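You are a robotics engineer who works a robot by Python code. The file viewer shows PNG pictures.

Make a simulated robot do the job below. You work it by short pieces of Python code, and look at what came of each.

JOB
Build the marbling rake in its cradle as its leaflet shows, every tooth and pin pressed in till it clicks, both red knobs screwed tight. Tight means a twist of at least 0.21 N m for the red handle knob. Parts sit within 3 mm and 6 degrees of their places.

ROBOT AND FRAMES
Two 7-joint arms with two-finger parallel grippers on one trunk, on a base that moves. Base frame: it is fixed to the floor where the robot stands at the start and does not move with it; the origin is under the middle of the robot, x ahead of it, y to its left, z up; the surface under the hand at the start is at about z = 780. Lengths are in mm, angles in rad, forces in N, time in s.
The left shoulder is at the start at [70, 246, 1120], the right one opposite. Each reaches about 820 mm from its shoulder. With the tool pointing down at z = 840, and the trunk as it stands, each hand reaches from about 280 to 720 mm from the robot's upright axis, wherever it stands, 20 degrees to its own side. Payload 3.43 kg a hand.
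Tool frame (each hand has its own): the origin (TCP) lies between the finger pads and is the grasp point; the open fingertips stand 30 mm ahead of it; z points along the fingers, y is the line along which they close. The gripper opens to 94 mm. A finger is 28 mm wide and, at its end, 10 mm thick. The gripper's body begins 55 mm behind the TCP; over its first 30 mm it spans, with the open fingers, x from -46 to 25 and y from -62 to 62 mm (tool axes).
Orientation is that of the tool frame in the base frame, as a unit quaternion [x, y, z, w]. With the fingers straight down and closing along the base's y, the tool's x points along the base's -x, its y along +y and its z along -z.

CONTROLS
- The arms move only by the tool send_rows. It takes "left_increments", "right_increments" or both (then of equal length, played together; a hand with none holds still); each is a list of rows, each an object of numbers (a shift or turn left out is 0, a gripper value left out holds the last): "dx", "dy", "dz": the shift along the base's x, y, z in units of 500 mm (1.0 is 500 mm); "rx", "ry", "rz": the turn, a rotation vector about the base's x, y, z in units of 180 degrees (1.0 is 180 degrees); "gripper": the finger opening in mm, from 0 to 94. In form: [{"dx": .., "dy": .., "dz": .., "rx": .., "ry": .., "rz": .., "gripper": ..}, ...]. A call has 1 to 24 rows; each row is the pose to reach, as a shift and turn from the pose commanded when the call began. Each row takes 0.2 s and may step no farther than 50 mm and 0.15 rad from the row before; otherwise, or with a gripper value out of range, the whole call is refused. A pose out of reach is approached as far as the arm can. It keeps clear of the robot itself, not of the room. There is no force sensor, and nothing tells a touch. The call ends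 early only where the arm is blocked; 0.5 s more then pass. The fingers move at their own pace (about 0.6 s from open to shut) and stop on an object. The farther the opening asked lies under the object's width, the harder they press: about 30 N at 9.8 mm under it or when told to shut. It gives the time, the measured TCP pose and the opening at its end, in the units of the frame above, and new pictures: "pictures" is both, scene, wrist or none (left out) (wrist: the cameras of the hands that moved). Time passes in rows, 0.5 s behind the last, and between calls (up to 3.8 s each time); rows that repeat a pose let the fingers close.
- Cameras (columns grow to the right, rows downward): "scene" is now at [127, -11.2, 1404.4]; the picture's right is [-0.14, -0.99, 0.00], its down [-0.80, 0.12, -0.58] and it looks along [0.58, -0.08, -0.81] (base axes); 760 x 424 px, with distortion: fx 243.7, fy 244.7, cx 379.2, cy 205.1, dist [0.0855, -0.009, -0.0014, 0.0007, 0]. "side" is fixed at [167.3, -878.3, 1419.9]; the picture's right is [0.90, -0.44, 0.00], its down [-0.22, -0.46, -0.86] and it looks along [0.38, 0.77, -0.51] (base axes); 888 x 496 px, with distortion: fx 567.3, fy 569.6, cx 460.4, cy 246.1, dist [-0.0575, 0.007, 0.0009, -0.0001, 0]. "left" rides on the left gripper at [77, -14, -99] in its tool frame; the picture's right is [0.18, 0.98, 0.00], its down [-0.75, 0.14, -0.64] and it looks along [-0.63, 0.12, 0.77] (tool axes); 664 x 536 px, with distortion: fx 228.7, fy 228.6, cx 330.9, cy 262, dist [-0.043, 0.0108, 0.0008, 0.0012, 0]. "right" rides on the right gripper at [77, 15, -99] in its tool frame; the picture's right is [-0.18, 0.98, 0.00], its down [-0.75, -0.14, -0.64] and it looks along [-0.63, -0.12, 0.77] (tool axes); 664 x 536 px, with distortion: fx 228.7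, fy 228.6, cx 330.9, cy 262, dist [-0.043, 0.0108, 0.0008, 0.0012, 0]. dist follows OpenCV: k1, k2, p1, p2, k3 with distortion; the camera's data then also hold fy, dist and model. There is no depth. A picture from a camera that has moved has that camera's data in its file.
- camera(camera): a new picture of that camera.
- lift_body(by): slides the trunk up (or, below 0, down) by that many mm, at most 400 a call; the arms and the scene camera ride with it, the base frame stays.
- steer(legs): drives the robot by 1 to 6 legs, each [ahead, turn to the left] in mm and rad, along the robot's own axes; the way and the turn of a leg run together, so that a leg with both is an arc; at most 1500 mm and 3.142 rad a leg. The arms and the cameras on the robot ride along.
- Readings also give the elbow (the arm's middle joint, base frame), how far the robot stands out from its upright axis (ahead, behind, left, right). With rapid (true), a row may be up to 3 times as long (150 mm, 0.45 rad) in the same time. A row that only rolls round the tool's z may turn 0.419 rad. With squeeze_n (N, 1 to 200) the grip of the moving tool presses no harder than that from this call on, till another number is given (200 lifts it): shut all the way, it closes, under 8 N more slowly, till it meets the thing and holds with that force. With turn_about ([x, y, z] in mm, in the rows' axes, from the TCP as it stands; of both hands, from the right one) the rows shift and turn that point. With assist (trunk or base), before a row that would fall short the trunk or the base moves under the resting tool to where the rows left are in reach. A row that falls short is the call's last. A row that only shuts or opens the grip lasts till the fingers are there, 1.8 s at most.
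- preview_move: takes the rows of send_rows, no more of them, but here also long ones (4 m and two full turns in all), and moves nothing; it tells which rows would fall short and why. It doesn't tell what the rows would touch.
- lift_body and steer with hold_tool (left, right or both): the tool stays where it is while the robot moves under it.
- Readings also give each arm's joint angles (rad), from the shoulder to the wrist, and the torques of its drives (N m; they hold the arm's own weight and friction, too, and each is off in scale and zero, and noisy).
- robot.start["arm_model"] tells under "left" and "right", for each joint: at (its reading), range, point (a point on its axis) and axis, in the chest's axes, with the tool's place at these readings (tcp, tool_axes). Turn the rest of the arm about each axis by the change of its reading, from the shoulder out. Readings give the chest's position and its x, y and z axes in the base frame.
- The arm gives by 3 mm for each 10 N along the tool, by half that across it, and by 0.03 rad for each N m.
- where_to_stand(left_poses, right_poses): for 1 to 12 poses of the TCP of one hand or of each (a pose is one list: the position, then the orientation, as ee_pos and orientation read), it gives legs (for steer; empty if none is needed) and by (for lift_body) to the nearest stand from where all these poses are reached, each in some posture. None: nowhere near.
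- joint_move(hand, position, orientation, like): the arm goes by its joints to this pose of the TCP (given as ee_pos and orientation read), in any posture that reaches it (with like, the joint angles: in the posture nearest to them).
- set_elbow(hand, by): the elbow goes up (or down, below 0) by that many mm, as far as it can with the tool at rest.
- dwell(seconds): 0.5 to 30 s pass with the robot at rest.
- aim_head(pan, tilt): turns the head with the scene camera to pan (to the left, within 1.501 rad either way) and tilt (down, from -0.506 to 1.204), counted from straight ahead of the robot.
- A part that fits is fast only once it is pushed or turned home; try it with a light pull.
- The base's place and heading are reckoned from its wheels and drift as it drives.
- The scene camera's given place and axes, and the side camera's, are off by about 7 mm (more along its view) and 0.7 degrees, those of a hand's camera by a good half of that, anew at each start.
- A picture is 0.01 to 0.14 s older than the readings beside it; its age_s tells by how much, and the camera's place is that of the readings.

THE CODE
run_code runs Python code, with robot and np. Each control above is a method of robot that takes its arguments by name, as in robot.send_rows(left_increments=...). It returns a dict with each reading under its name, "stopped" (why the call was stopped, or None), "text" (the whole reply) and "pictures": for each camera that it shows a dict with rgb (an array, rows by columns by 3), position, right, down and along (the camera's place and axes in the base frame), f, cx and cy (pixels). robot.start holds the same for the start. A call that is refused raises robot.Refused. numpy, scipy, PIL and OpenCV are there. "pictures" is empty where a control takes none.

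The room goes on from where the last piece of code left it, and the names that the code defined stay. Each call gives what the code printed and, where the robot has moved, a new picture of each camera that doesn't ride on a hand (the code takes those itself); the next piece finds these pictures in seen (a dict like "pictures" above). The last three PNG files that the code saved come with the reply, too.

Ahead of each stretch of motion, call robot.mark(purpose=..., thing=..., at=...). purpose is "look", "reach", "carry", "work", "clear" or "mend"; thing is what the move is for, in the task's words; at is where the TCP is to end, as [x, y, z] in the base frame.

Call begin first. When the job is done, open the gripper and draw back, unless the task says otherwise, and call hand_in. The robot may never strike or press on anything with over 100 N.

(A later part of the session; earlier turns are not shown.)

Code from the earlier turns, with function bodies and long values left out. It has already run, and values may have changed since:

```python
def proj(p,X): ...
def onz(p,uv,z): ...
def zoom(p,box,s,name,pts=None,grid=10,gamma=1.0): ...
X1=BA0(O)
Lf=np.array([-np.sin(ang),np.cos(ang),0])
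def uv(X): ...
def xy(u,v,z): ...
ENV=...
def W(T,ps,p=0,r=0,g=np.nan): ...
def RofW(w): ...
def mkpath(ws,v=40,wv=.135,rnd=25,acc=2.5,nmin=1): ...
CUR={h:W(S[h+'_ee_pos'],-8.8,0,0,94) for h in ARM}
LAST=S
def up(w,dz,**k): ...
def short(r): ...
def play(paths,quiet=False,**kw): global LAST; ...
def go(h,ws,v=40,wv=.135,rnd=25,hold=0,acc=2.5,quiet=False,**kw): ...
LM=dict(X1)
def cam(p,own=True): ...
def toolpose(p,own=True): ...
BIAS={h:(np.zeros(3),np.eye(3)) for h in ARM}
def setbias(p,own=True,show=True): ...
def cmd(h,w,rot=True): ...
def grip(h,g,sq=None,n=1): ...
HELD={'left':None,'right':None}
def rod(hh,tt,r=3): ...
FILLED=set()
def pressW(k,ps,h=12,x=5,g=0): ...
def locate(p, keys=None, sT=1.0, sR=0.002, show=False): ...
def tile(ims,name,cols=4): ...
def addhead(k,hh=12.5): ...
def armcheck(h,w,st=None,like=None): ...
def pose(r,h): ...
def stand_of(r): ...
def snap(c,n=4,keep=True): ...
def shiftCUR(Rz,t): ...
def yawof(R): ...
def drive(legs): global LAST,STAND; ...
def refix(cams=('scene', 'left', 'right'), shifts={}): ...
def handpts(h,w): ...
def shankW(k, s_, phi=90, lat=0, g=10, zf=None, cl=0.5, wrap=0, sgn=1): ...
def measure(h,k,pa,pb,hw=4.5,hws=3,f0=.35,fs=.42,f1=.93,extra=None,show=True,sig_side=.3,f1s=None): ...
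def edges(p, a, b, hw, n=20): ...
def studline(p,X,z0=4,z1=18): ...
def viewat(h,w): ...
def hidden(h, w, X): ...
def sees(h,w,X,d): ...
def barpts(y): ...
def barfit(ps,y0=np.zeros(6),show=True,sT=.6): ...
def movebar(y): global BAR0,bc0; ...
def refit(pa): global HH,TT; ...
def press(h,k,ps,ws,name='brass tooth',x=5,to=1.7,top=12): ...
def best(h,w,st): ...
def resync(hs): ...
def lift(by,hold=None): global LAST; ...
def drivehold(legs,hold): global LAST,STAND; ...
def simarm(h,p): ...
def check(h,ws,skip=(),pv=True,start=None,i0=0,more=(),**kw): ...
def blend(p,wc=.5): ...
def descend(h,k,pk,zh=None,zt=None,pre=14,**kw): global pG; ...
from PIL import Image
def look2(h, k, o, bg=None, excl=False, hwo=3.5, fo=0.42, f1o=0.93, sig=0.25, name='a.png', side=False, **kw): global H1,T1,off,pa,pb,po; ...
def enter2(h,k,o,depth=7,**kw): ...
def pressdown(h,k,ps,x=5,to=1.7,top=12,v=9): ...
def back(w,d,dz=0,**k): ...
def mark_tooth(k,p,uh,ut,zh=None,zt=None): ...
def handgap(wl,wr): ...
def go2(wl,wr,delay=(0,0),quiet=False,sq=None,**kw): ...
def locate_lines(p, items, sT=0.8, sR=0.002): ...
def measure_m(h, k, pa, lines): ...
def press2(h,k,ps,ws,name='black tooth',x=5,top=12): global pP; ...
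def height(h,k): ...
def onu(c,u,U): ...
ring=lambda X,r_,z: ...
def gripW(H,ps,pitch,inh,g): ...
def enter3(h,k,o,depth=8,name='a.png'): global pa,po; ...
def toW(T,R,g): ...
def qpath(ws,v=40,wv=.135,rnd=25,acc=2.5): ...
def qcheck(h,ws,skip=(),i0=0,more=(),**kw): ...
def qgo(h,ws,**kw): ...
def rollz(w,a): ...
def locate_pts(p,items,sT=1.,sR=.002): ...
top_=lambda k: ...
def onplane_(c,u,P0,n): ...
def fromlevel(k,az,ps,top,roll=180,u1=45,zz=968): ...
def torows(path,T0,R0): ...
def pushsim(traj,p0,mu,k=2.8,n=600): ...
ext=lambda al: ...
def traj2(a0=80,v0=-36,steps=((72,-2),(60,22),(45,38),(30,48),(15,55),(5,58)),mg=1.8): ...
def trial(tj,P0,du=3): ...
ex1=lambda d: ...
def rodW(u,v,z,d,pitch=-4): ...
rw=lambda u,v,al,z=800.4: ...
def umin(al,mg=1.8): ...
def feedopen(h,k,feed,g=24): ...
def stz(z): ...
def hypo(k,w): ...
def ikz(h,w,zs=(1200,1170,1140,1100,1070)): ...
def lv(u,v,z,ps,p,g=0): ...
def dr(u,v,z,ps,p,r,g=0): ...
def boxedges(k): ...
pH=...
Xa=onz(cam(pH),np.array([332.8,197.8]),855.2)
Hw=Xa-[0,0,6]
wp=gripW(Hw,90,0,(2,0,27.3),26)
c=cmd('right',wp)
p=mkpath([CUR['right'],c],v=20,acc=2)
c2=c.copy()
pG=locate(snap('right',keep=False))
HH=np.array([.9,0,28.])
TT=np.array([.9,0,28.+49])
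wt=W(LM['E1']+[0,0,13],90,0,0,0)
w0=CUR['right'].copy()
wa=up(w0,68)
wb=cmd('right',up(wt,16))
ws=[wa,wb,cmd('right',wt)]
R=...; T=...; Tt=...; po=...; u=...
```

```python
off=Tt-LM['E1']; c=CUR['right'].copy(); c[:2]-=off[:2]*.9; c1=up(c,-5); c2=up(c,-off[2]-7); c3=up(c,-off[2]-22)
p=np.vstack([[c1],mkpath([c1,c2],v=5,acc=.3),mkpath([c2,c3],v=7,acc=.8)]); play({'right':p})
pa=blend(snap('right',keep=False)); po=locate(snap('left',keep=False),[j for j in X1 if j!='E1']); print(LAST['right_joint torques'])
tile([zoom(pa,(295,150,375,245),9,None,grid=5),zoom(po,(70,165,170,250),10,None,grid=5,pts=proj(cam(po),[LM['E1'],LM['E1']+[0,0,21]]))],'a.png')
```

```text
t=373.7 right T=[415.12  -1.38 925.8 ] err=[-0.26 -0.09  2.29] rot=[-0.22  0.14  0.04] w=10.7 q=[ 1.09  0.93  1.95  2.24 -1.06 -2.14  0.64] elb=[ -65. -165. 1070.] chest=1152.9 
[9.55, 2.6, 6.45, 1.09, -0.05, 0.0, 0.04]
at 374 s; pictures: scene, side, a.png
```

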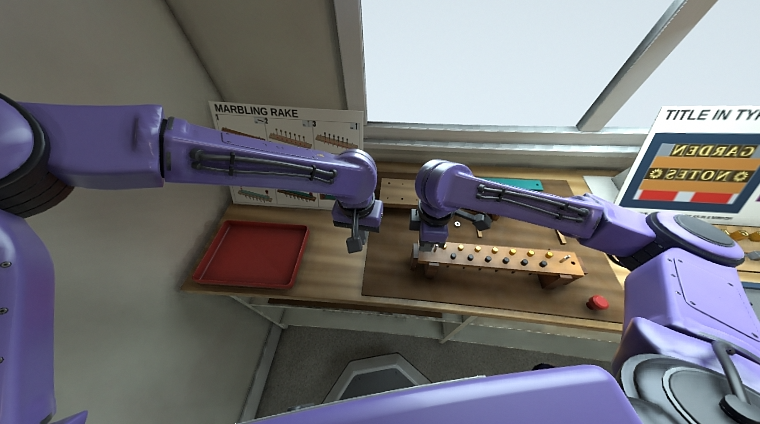

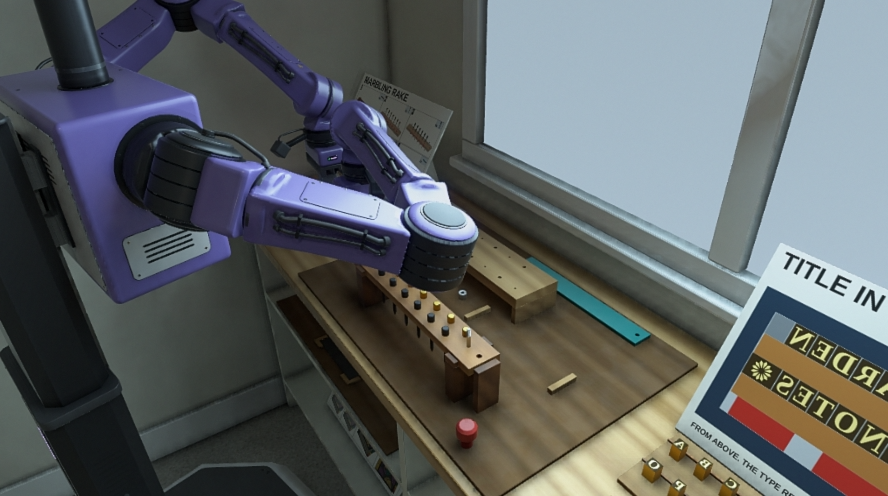

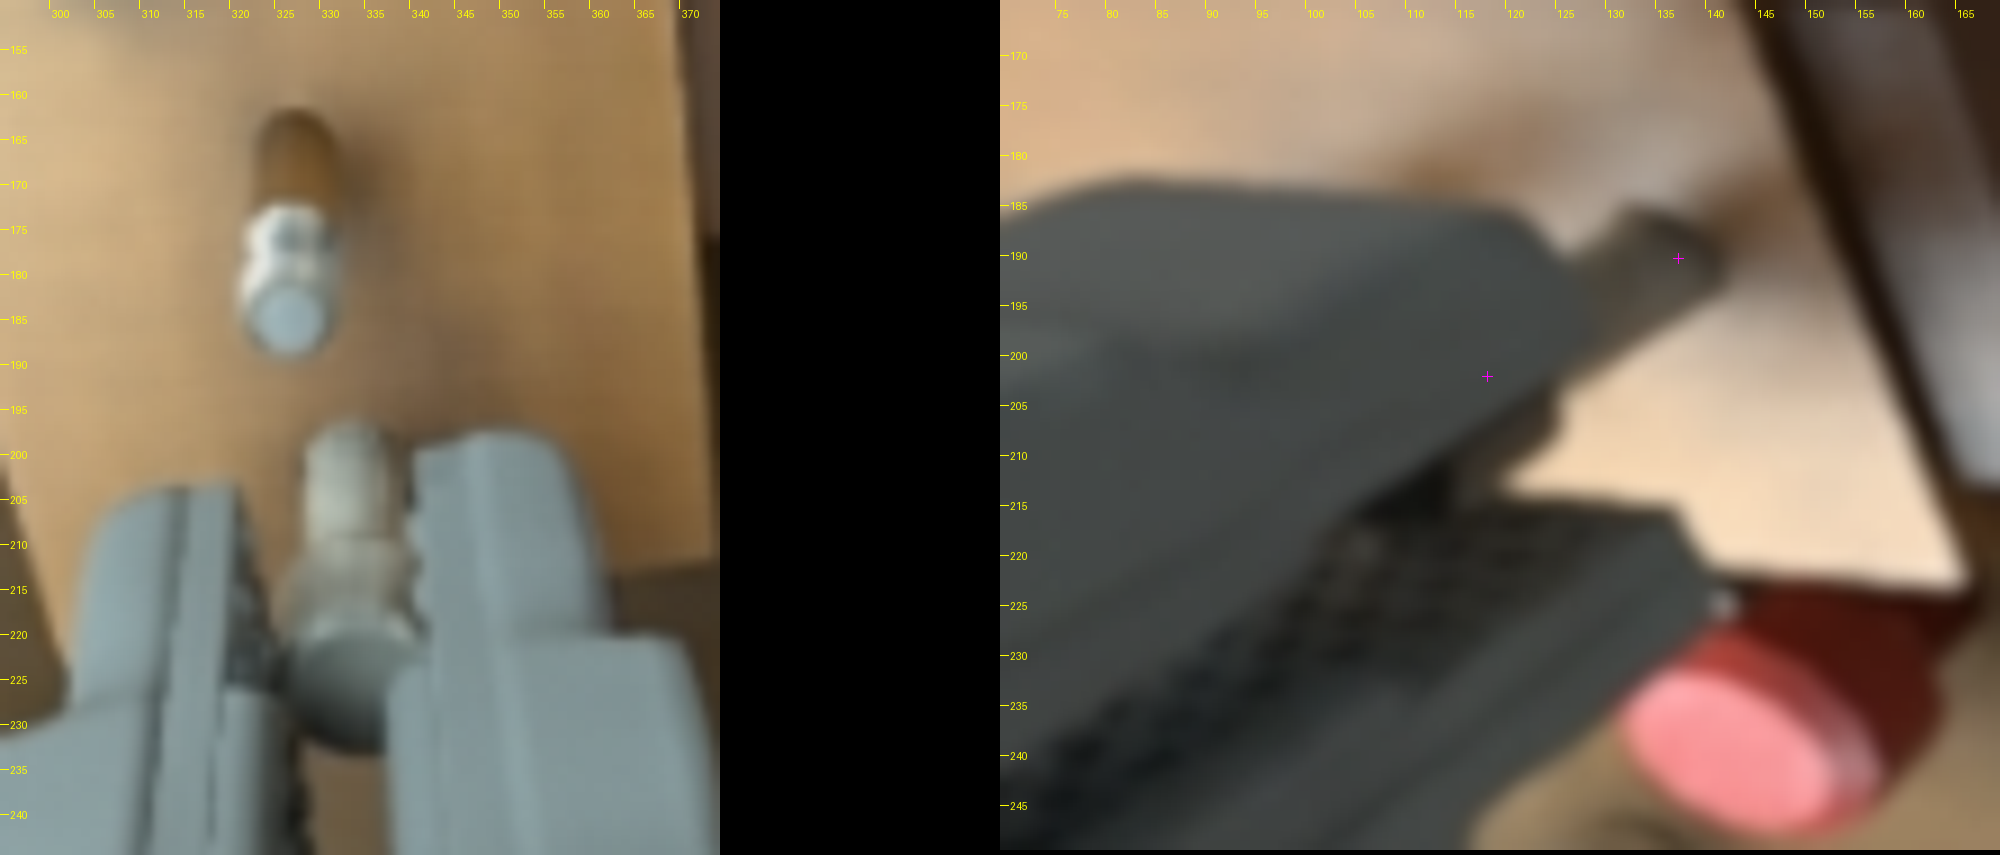

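```python
robot.mark(purpose='clear',thing='first white pin',at=up(CUR['right'],25)[:3].tolist())
grip('right',26); HELD['right']=None; FILLED.add('E1')
pa=blend(snap('right',keep=False)); po=locate(snap('left',keep=False),[j for j in X1 if j!='E1'])
u=proj(cam(pa),[LM['E1']+[0,0,z] for z in (0,12,22,32)])
tile([zoom(pa,(295,150,375,245),9,None,grid=5,pts=u),zoom(po,(70,165,170,250),10,None,grid=5,pts=proj(cam(po),[LM['E1']+[0,0,z] for z in (0,12,22,32)]))],'a.png')
```

```text
t=374.3 right T=[414.83  -1.68 924.9 ] err=[-0.56 -0.4   1.39] rot=[-0.22  0.14 -0.05] w=25.7 q=[ 1.08  0.93  1.95  2.23 -1.07 -2.14  0.64] elb=[ -64. -163. 1072.] chest=1152.9
at 374 s; pictures: scene, side, a.png
```

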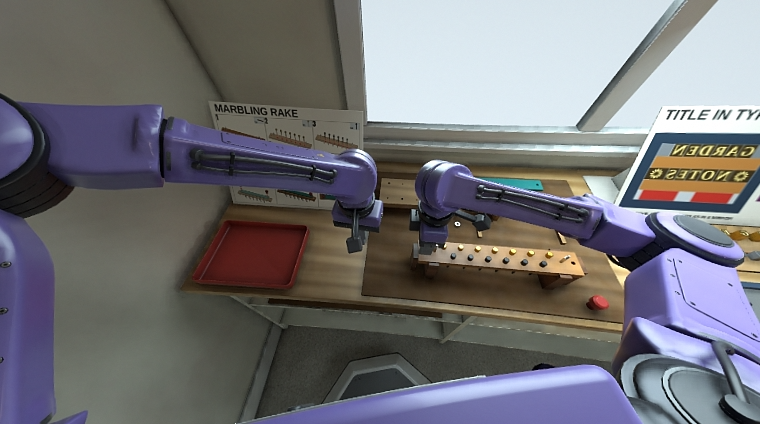

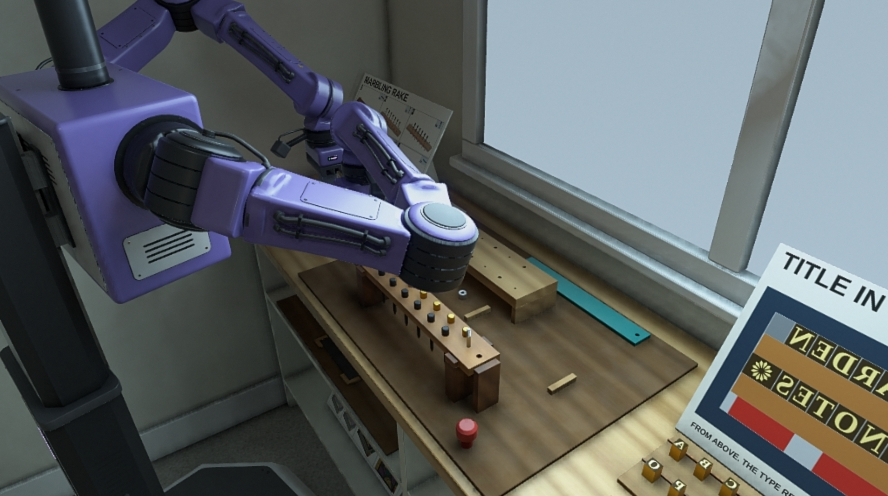

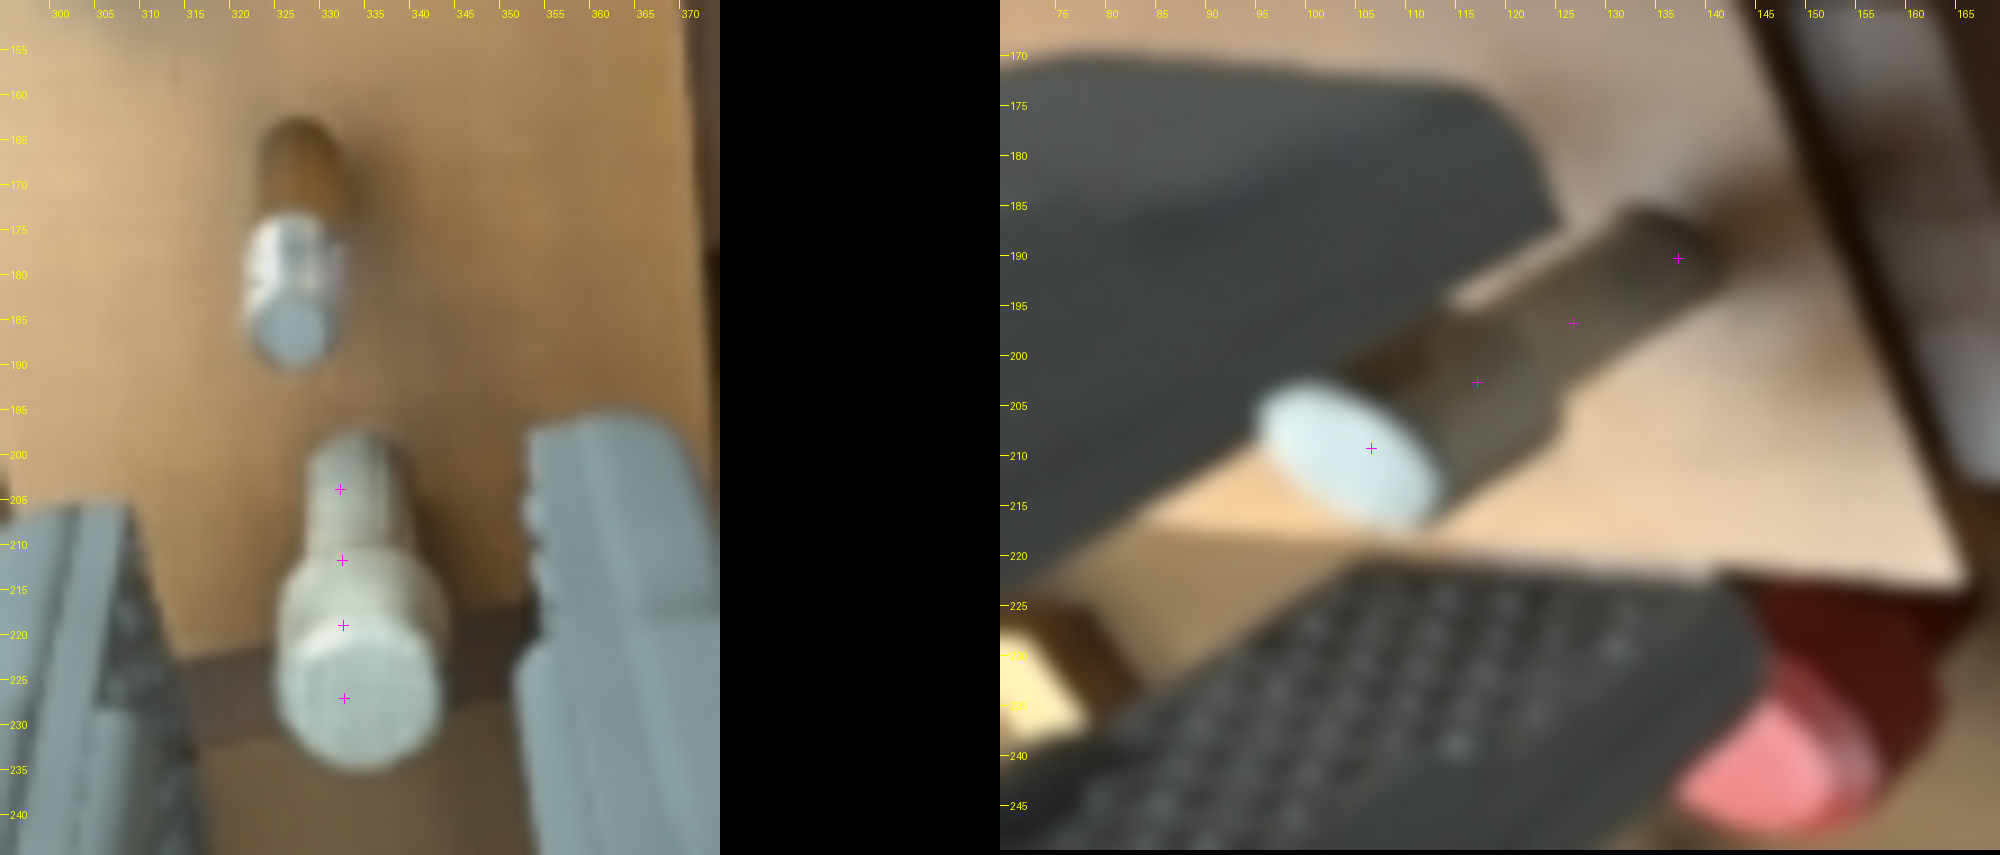

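```python
addhead('E1',34)
Hw=LM['W2']-[0,0,5.4]; wp=gripW(Hw,90,0,(2,0,27.3),26); wh=up(wp,38)
robot.mark(purpose='reach',thing='second white pin',at=wp[:3].tolist())
w1=up(CUR['right'],26); wm=cmd('right',up(wh,18)); wm[:2]=wm[:2]*.8+w1[:2]*.2
wr=[w1,wm,cmd('right',wh)]
BIAS['left']=(np.array([-.7,-.9,0.]),np.eye(3))
pl_=cmd('left',pressW('E1',0,34+7)); wl=[up(pl_,8)*np.r_[1,1,1,1,1,1,1],pl_]; wl[0][:2]=wl[0][:2]*.8+CUR['left'][:2]*.2
if check('left',wl) and check('right',wr,i0=2,rnd=14,more=[cmd('right',wp)]):
    go2(wl,wr,delay=(3,0),rnd=14)
    pH=locate(snap('right',keep=False)); print(pH['obs'].keys()); setbias(pH)
    u=proj(cam(pH),[LM['W2']+[0,0,.6],LM['W2']-[0,0,11.4]]); print(u)
    zoom(pH,(300,160,370,230),12,'a.png',pts=u,gamma=1.3)
    pL=locate(snap('left',keep=False)); print(pL['obs'].keys()); Image.fromarray(pL['rgb']).resize((1328,1072),Image.BICUBIC).crop((0,0,1328,700)).save('b.png')
```

```text
7 rows; fingers 7.0 hE1 @6; body 92.0 hE1 @6 arm 153 q [ 2.03 -0.27  1.1   1.4  -0.6  -1.33  1.55] True row 2, 3, 4 (row 2: the arm would meet the other arm; short by 16.0 mm and 0.017 rad; no clear posture reaches the last pose
at 374 s; pictures: scene, side
```

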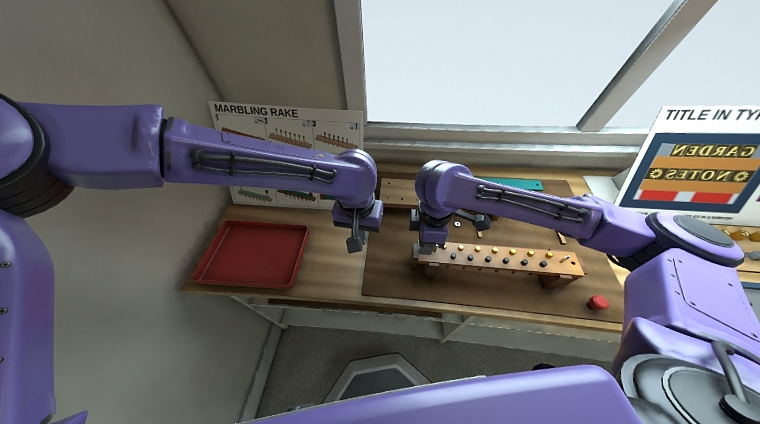

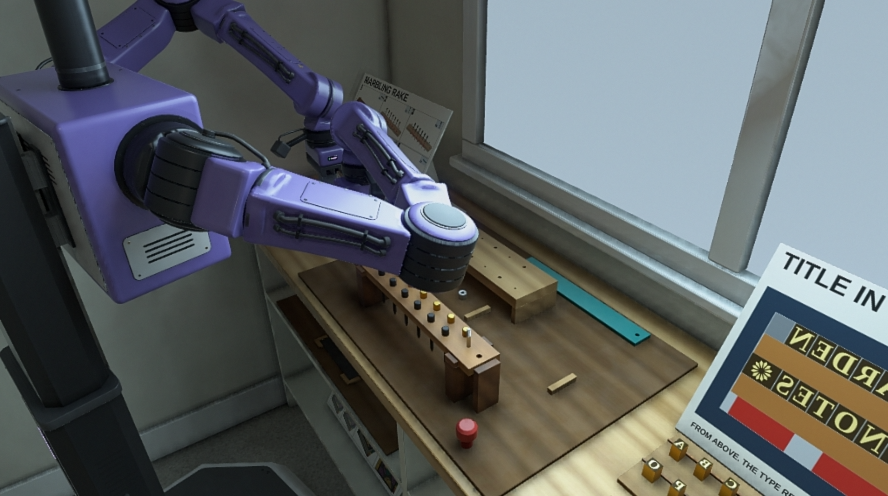

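```python
def paths2(wl,wr,delay=(0,0),**kw):
    P={}
    for h,ws,d in (('left',wl,delay[0]),('right',wr,delay[1])):
        p=mkpath([CUR[h]]+list(ws),**kw); P[h]=np.vstack([[CUR[h]]*d,p]) if d else p
    n=max(len(p) for p in P.values()); return {h:np.vstack([p]+[p[-1:]]*(n-len(p))) for h,p in P.items()}
def prev2(Q):
    n=len(Q['left']); idx=np.unique(np.round(np.linspace(0,n-1,min(24,n))).astype(int))
    r=short(robot.preview_move(**{h+'_increments':torows(Q[h][idx],CUR[h][:3],RofW(CUR[h])) for h in Q})); print('both:',r,'gap',min(handgap(a,b) for a,b in zip(Q['left'],Q['right']))); return r=='OK'
Q=paths2(wl,wr,(4,0),rnd=14)
if check('right',wr,i0=2,rnd=14,more=[cmd('right',wp)]) and prev2(Q):
    play(Q)
    pH=locate(snap('right',keep=False)); print(pH['obs'].keys()); setbias(pH)
    u=proj(cam(pH),[LM['W2']+[0,0,.6],LM['W2']-[0,0,11.4]]); print(u)
    zoom(pH,(300,160,370,230),12,'a.png',pts=u,gamma=1.3)
    pL=locate(snap('left',keep=False)); print(pL['obs'].keys()); Image.fromarray(pL['rgb']).resize((1328,1072),Image.BICUBIC).crop((0,0,1328,700)).save('b.png')
```

```text
10 rows; fingers 12.2 hE1 @2; body 85.6 frame @9 arm 86 q [ 1.18  0.46  2.1   1.15 -1.29 -2.14 -0.04] True OK
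both: OK gap 42.7
t=377.0 left T=[422.61  -0.   942.4 ] err=[0.57 0.04 0.06] rot=[ 0.24 -0.1   0.04] w=0.0 q=[ 2.03 -0.27  1.11  1.39 -0.6  -1.34  1.56] elb=[-130.  440. 1260.] chest=1149.7 
t=377.0 right T=[651.7   51.52 914.8 ] err=[ 0.73 -0.24  2.13] rot=[-0.22  0.14  0.04] w=25.7 q=[ 1.2   0.47  2.09  1.15 -1.27 -2.15 -0.03] elb=[ -11.  -42. 1066.] chest=1149.7 
dict_keys(['F1', 'F2', 'F3', 'F5', 'B1', 'B2', 'B4', 'B5', 'T1'])
bias [ 1.12 -0.39  2.52] [-0.13  0.27 -0.  ] true-reading [ 0.39 -0.15  0.39]
[[334.57 198.06]
 [334.3  191.48]]
dict_keys(['F8', 'T2'])
at 377 s; pictures: scene, side, a.png, b.png
```

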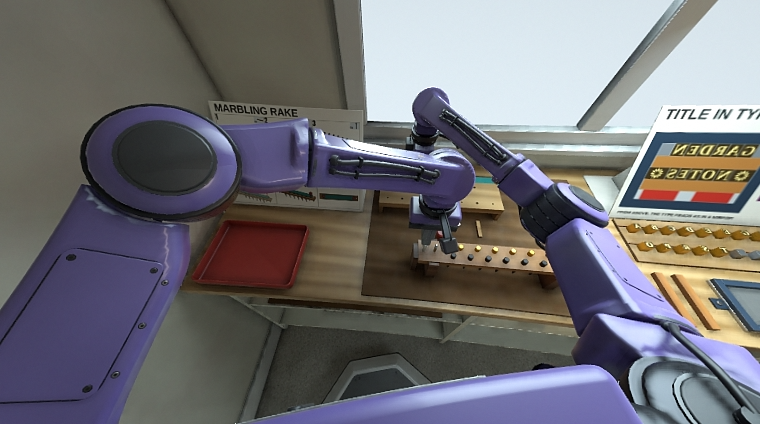

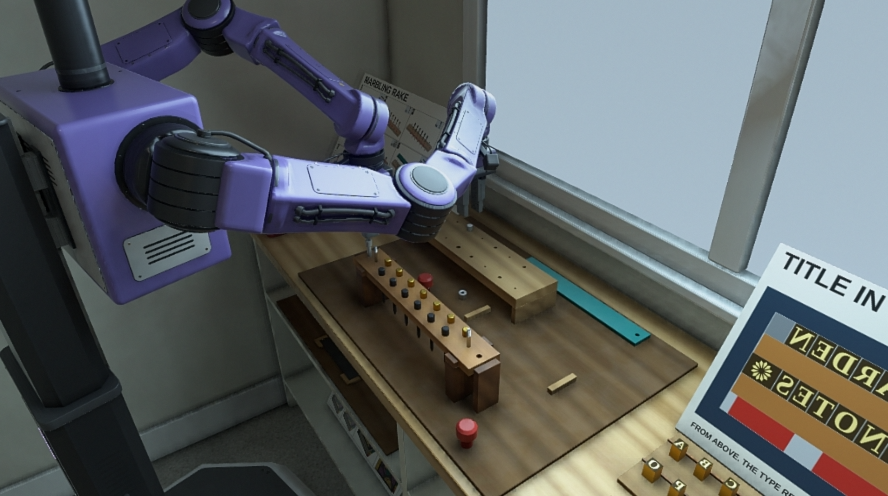

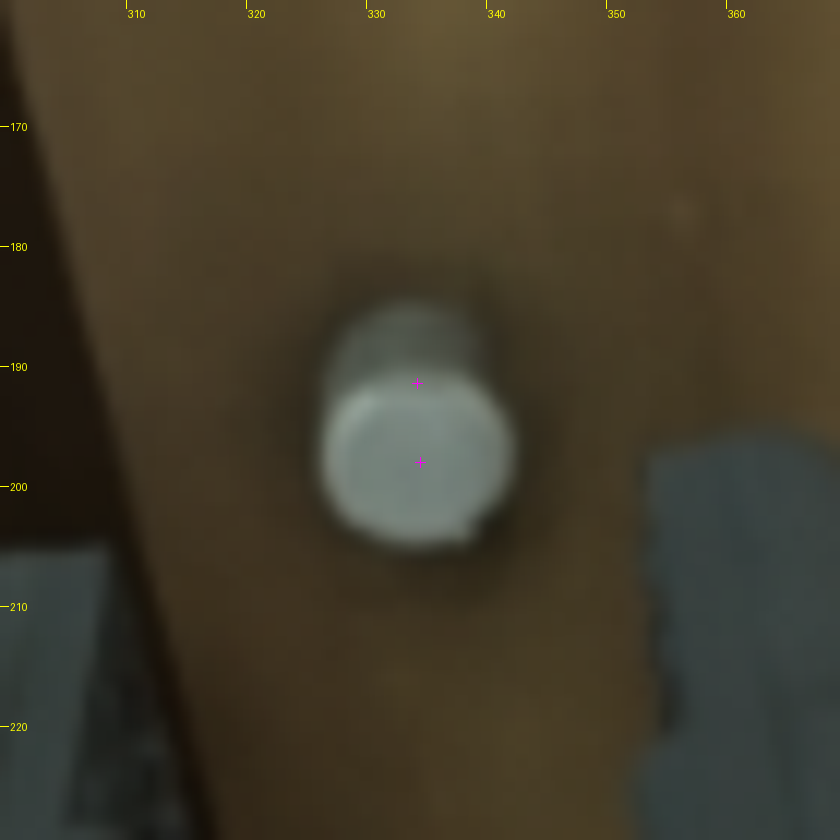

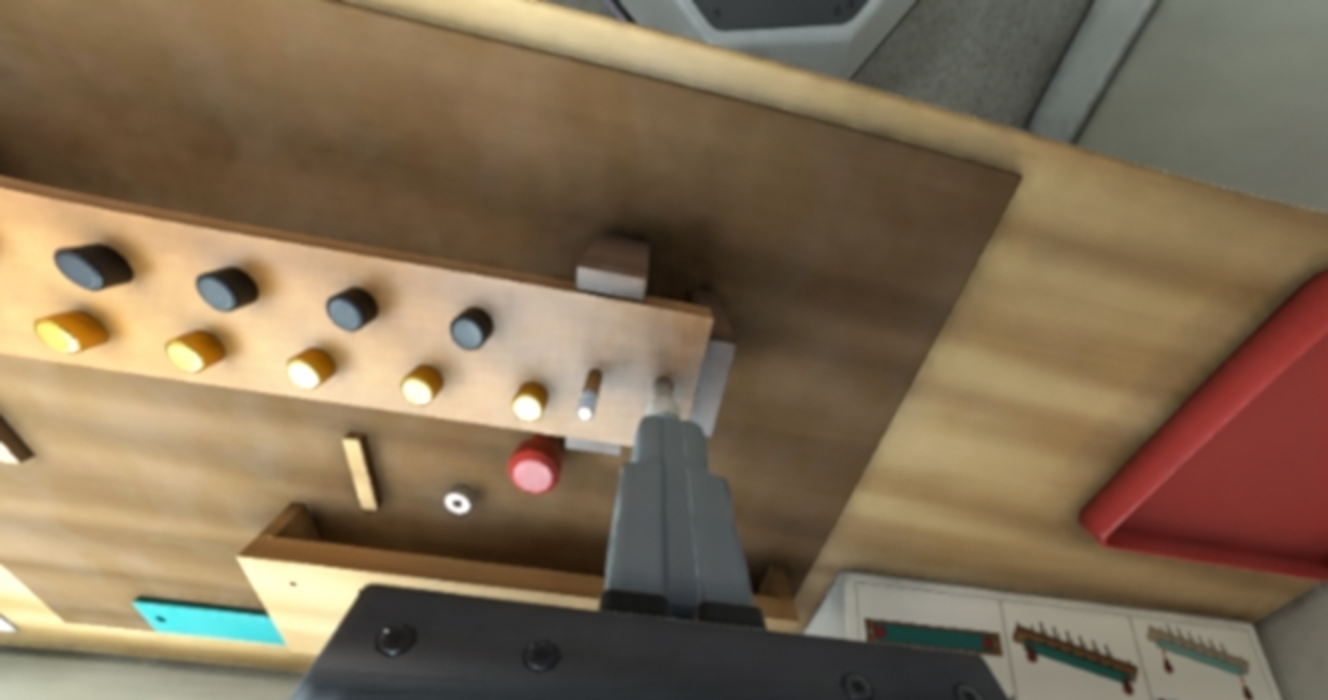

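```python
Xa=onz(cam(pH),np.array([334.3,197.7]),855.2); print(uv(Xa), uv((LM['B2']+LM['B4'])/2))
Hw=Xa-[0,0,6]; wp=gripW(Hw,90,0,(2,0,27.0),26); c=cmd('right',wp)
p=mkpath([CUR['right'],c],v=20,acc=2); c2=c.copy(); c2[6]=0
play({'right':np.vstack([p,[c],[c2]*4])},squeeze_n=60)
pG=locate(snap('right',keep=False)); T,R=toolpose(pG); print(pG['obs'].keys(),R.T@(Hw-T))
zoom(pG,(290,160,380,260),9,'a.png',pts=proj(cam(pG),[Xa,Xa-[0,0,12]]),gamma=.7)
```

```text
[240.89 179.5  855.2 ] [241.1  180.16 843.28]
t=379.3 right T=[650.19  52.01 875.2 ] err=[0.03 0.4  1.52] rot=[-0.03  0.03  0.05] w=10.5 q=[ 1.13  0.46  2.09  1.13 -1.38 -2.04 -0.1 ] elb=[ -17.  -38. 1050.] chest=1150.0 
dict_keys(['F2', 'F3', 'B4', 'B5']) [ 2.87  0.27 26.5 ]
at 379 s; pictures: scene, side, a.png
```

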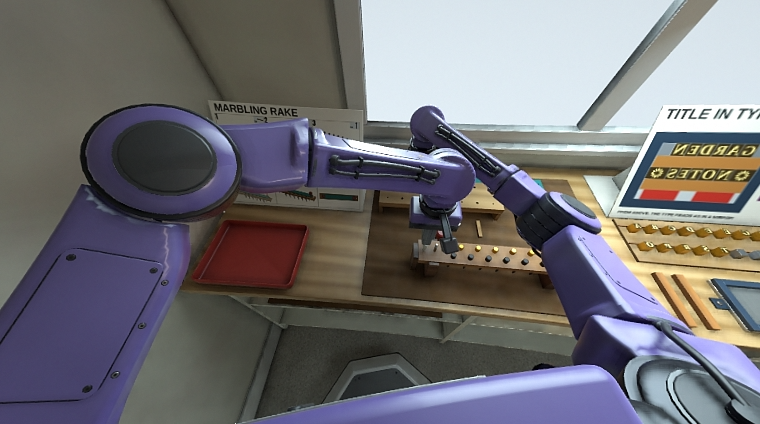

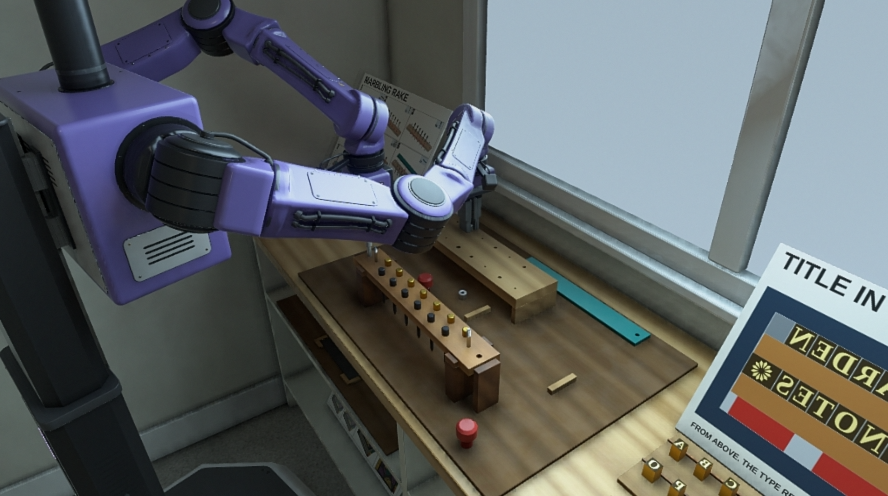

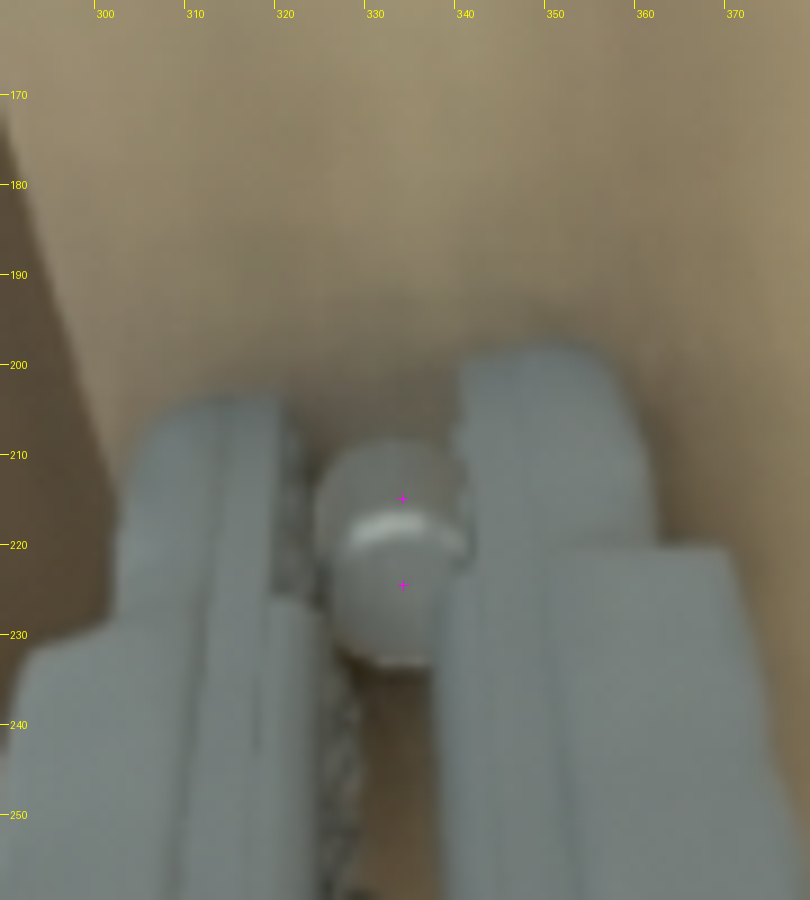

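```python
HH=np.array([2.4,0,26.6]); TT=HH+[0,0,49]; HELD['right']=rod(HH,TT); ENV.pop('W2')
BIAS['right']=(np.array([.8,0,2.5]),np.eye(3))
wt=W(LM['E2']+[0,0,12],90,0,0,0); wt[:3]-=RofW(wt)@TT
robot.mark(purpose='carry',thing='second white pin to the right end hole',at=wt[:3].tolist())
w0=CUR['right'].copy(); wa=up(w0,68); wb=W(xy(75,-140,wt[2]+22),90,0,0,0)
ws=[wa,wb,cmd('right',wt)]
if check('right',ws,i0=2,rnd=20,v=40):
    go('right',ws,rnd=20,v=40)
    pa=locate(snap('right',keep=False)); print(pa['obs'].keys())
    if pa.get('n',0)<4: pa=blend(pa)
    T,R=toolpose(pa); Hh,Tt=T+R@HH,T+R@TT; print('tip-hole',Tt-LM['E2'])
    u=proj(cam(pa),[LM['E2'],Tt,Hh]); print(u,pa['obs'].get('E2')); zoom(pa,(295,145,375,240),10,'b.png',pts=u,grid=5)
    pS=snap('side',8,keep=False); u=proj(cam(pS),[LM['E2'],Tt,Hh]); zoom(pS,(455,305,505,370),14,'a.png',pts=u,grid=5)
```

```text
16 rows; fingers 24.2 stud2 @15; body 89.0 frame @2 held [-12, -12, 17, 26, 30, 35, 39, 43, 53, 66, 76, 58, 39, 19, 12, 9] arm 87 q [ 0.9   2.08  2.04  2.2  -0.94 -1.54 -0.71] True OK
t=383.0 right T=[ 469.68 -332.14  958.9 ] err=[-0.02  1.35  2.39] rot=[ 0.09 -0.07 -0.03] w=10.4 q=[ 1.12  2.04  1.9   2.2  -0.95 -1.66 -0.65] elb=[-316. -280. 1207.] chest=1150.6 
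dict_keys(['E2', 'F8', 'T2'])
tip-hole [-0.56  0.79 11.74]
[[332.42 182.48]
 [333.22 189.02]
 [333.94 220.18]] [332.42 182.13]
at 383 s; pictures: scene, side, b.png, a.png
```

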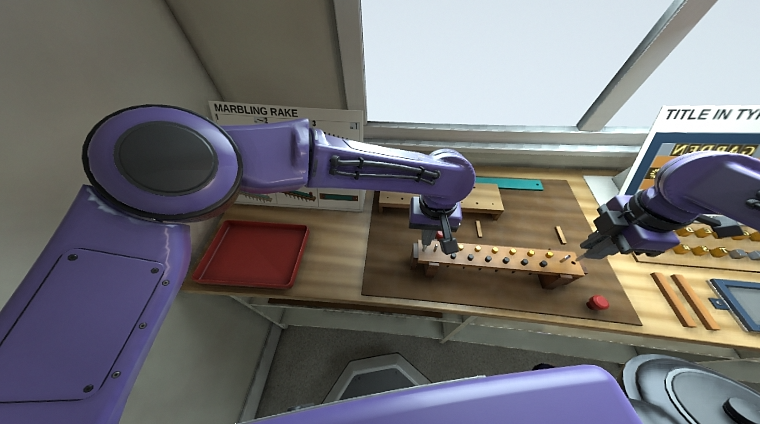

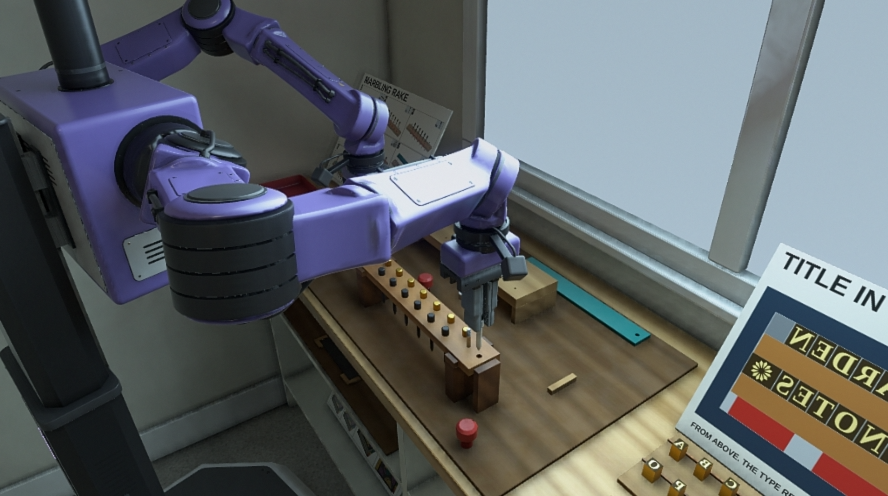

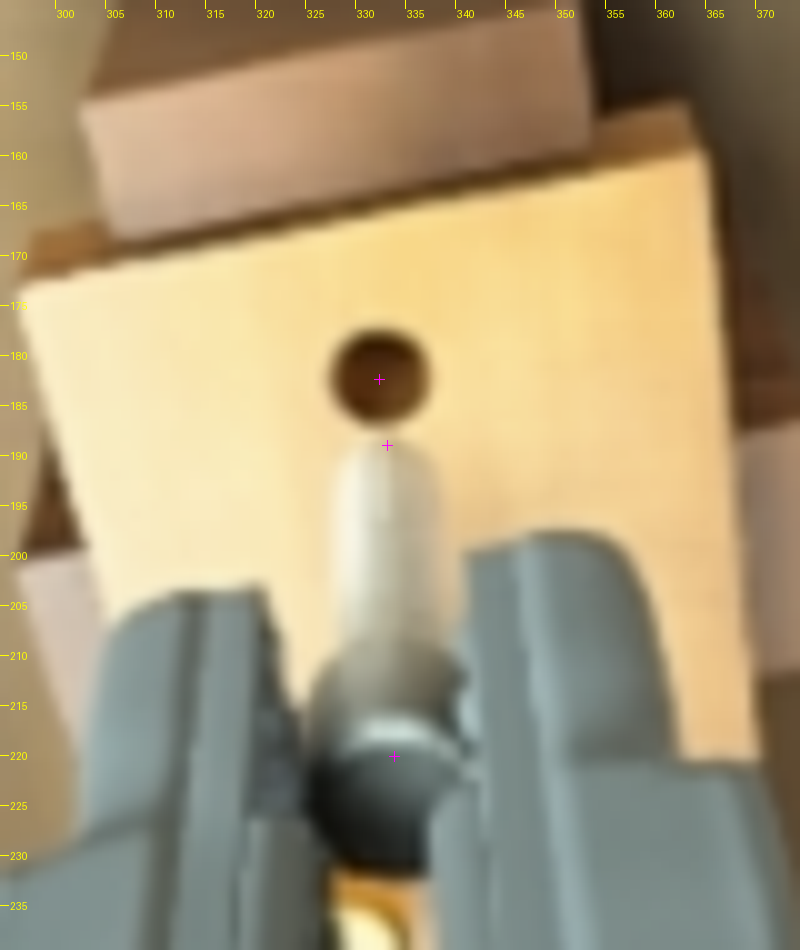

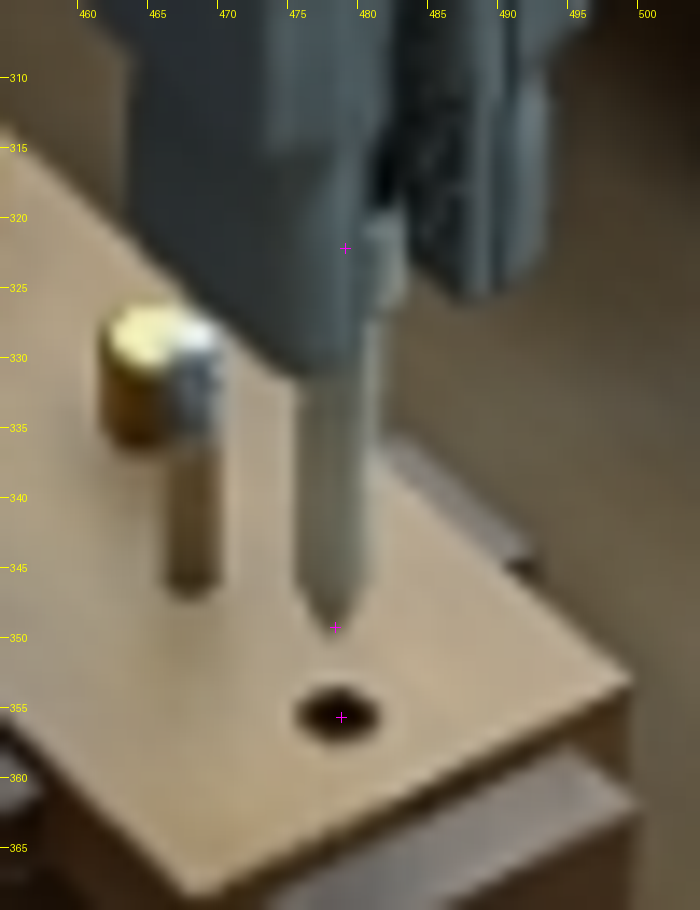

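```python
off=Tt-LM['E2']+Lf*.3; c=CUR['right'].copy(); c[:2]-=off[:2]; c1=up(c,-4); c2=up(c,-off[2]-7); c3=up(c,-off[2]-15)
p=np.vstack([[c1],mkpath([c1,c2],v=5,acc=.3),mkpath([c2,c3],v=6,acc=.6)]); play({'right':p})
pa=blend(snap('right',keep=False)); print(LAST['right_joint torques'],LAST['left_joint torques'])
pL=blend(snap('left',keep=False)); keys=['L1','L2','L3','L4','S1','S2','S3','S4','S5']; u=proj(cam(pL),[top_(k) for k in keys]); print(u.round(1).tolist())
zoom(pa,(295,150,375,245),9,'a.png',grid=5); zoom(pL,(20,110,360,230),5.6,'b.png',pts=np.vstack([u,proj(cam(pL),[LM['E1'],LM['E1']+[0,0,22]])]))
```

```text
t=384.8 right T=[ 472.   -334.52  933.5 ] err=[1.7  0.05 3.74] rot=[ 0.09 -0.07  0.06] w=10.5 q=[ 1.11  2.02  1.82  2.19 -1.04 -1.57 -0.68] elb=[-308. -277. 1203.] chest=1150.6 
[2.52, 7.21, 6.98, -0.57, -0.18, -0.07, 0.04] [12.53, 7.12, 7.91, -5.37, -0.06, 0.04, 0.36]
[[233.8, 167.4], [171.7, 157.4], [107.1, 146.7], [37.3, 134.7], [263.8, 204.7], [208.2, 196.0], [150.9, 187.3], [91.3, 178.3], [26.9, 168.3]]
at 385 s; pictures: scene, side, a.png, b.png
```

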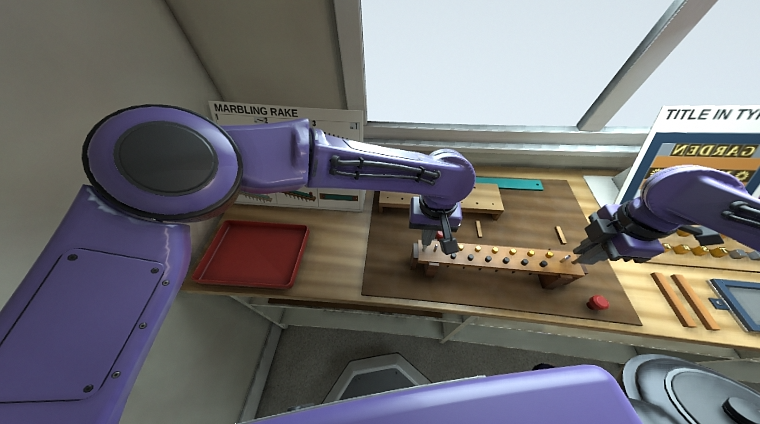

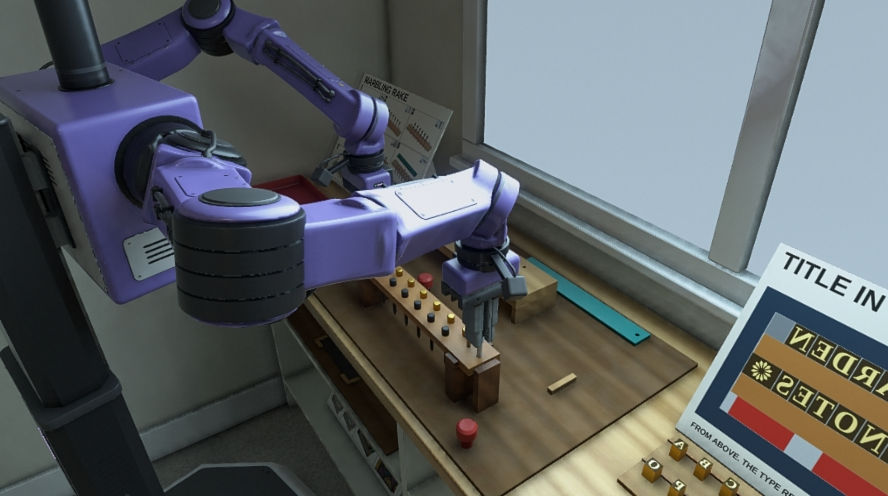

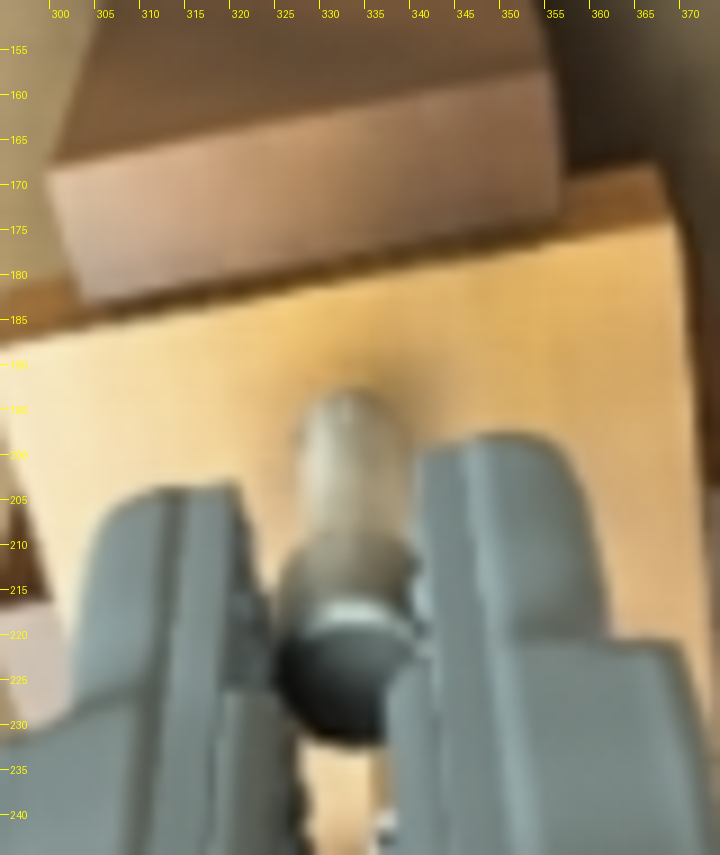

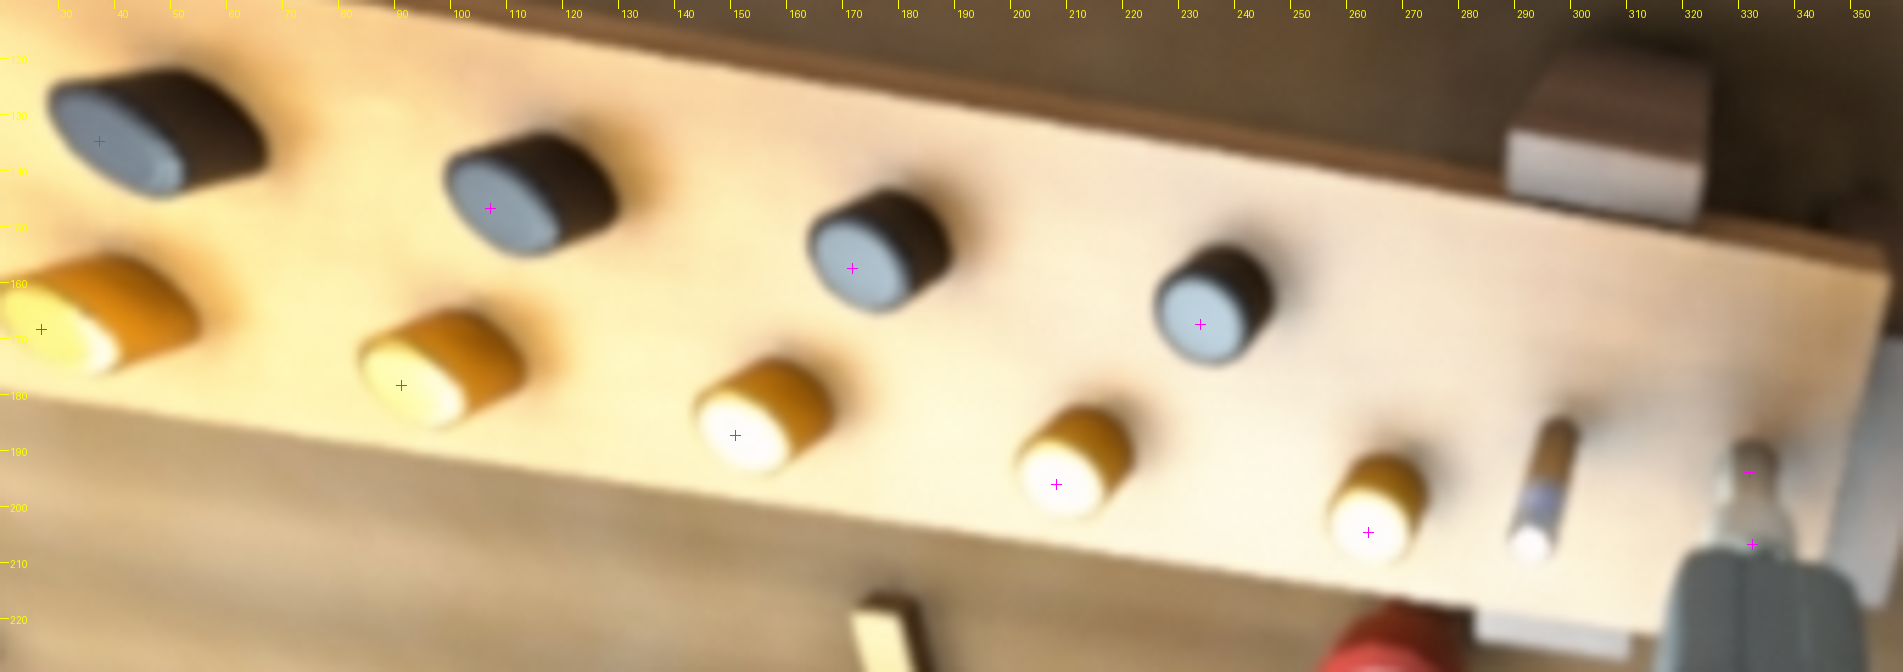

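```python
pL=locate_pts(pL,[(top_(k),u_) for k,u_ in dict(L1=(234.0,167.0),L2=(172.8,156.8),L3=(109.2,146.2),L4=(40.4,134.4),S1=(264.2,203.6),S2=(209,195.2),S3=(152.3,186.5),S4=(93.6,177.6),S5=(30,167.6)).items()]); setbias(pL)
eL=pressW('E1',0,1.7); eL[:3]-=BIAS['left'][0]; aL=up(eL,14.3)
eR=up(CUR['right'],-(43-15+10.3)); aR=up(eR,14.3)
print('travel',CUR['left'][2]-eL[2],CUR['right'][2]-eR[2], eL[:2]-CUR['left'][:2])
robot.mark(purpose='work',thing='both white pins: press in till they click',at=up(eR,10.3)[:3].tolist())
def pp(w0,a,e):
    f=np.array([.12,.36,.6,.82,1.]); g=np.array([.3,.58,.82,1,1]); return np.vstack([w0+f[:,None]*(a-w0),a+g[:,None]*(e-a)])
play({'left':pp(CUR['left'],aL,eL),'right':pp(CUR['right'],aR,eR)})
print(LAST['right_joint torques'],LAST['left_joint torques'])
for h,k in (('left','E1'),('right','E2')): print(h,'reading tip',pose(LAST,h)[0][2]-30-LM[k][2],'cmd',CUR[h][2]-30-LM[k][2])
pa=snap('right',keep=False); pL=snap('left',keep=False); pS=snap('side',8,keep=False)
u=proj(cam(pL),[top_(k) for k in keys]); print(u.round(1).tolist())
tile([zoom(pa,(295,160,375,245),10,None,grid=5),zoom(pS,(455,320,505,380),14,None,grid=5,gamma=.7)],'a.png'); zoom(pL,(20,110,360,250),5.6,'b.png',pts=u)
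```

```text
res [[0.37, -0.27], [0.13, 0.01], [-0.05, 0.09], [0.01, 0.03], [-0.13, 0.16], [0.0, -0.06], [-0.06, 0.02], [-0.24, -0.01], [0.01, 0.05]] [-0.8   0.23  1.53]
bias [-0.43 -0.14  1.49] [ 0.04 -0.24  0.02] true-reading [-0.8   0.23  1.53]
travel 40.78596966591351 38.299999999999955 [-0.27 -0.76]
t=387.2 left T=[419.61  -0.03 913.9 ] err=[-2.17  0.77 12.34] rot=[-0.07 -0.58  0.27] w=0.0 q=[ 1.98 -0.31  1.05  1.37 -0.64 -1.26  1.54] elb=[-128.  433. 1246.] chest=1152.3 
t=387.2 right T=[ 469.19 -332.95  903.1 ] err=[-1.11  1.63 11.64] rot=[-0.42 -0.85  0.06] w=10.5 q=[ 1.07  1.99  1.76  2.18 -1.16 -1.46 -0.7 ] elb=[-301. -281. 1202.] chest=1152.3 
[-3.37, 5.06, -0.58, 1.0, 1.27, -0.18, 0.05] [3.45, 1.62, 1.35, 0.1, 0.29, 0.1, 0.37]
left reading tip 12.556970670935584 cmd 0.21403033408648753
right reading tip 1.6930463029142402 cmd -9.943532032465896
[[217.4, 185.5], [145.3, 174.1], [69.2, 161.6], [-18.0, 146.2], [253.4, 226.1], [189.9, 216.4], [124.1, 206.6], [54.7, 196.2], [-24.3, 184.0]]
at 387 s; pictures: scene, side, a.png, b.png
```

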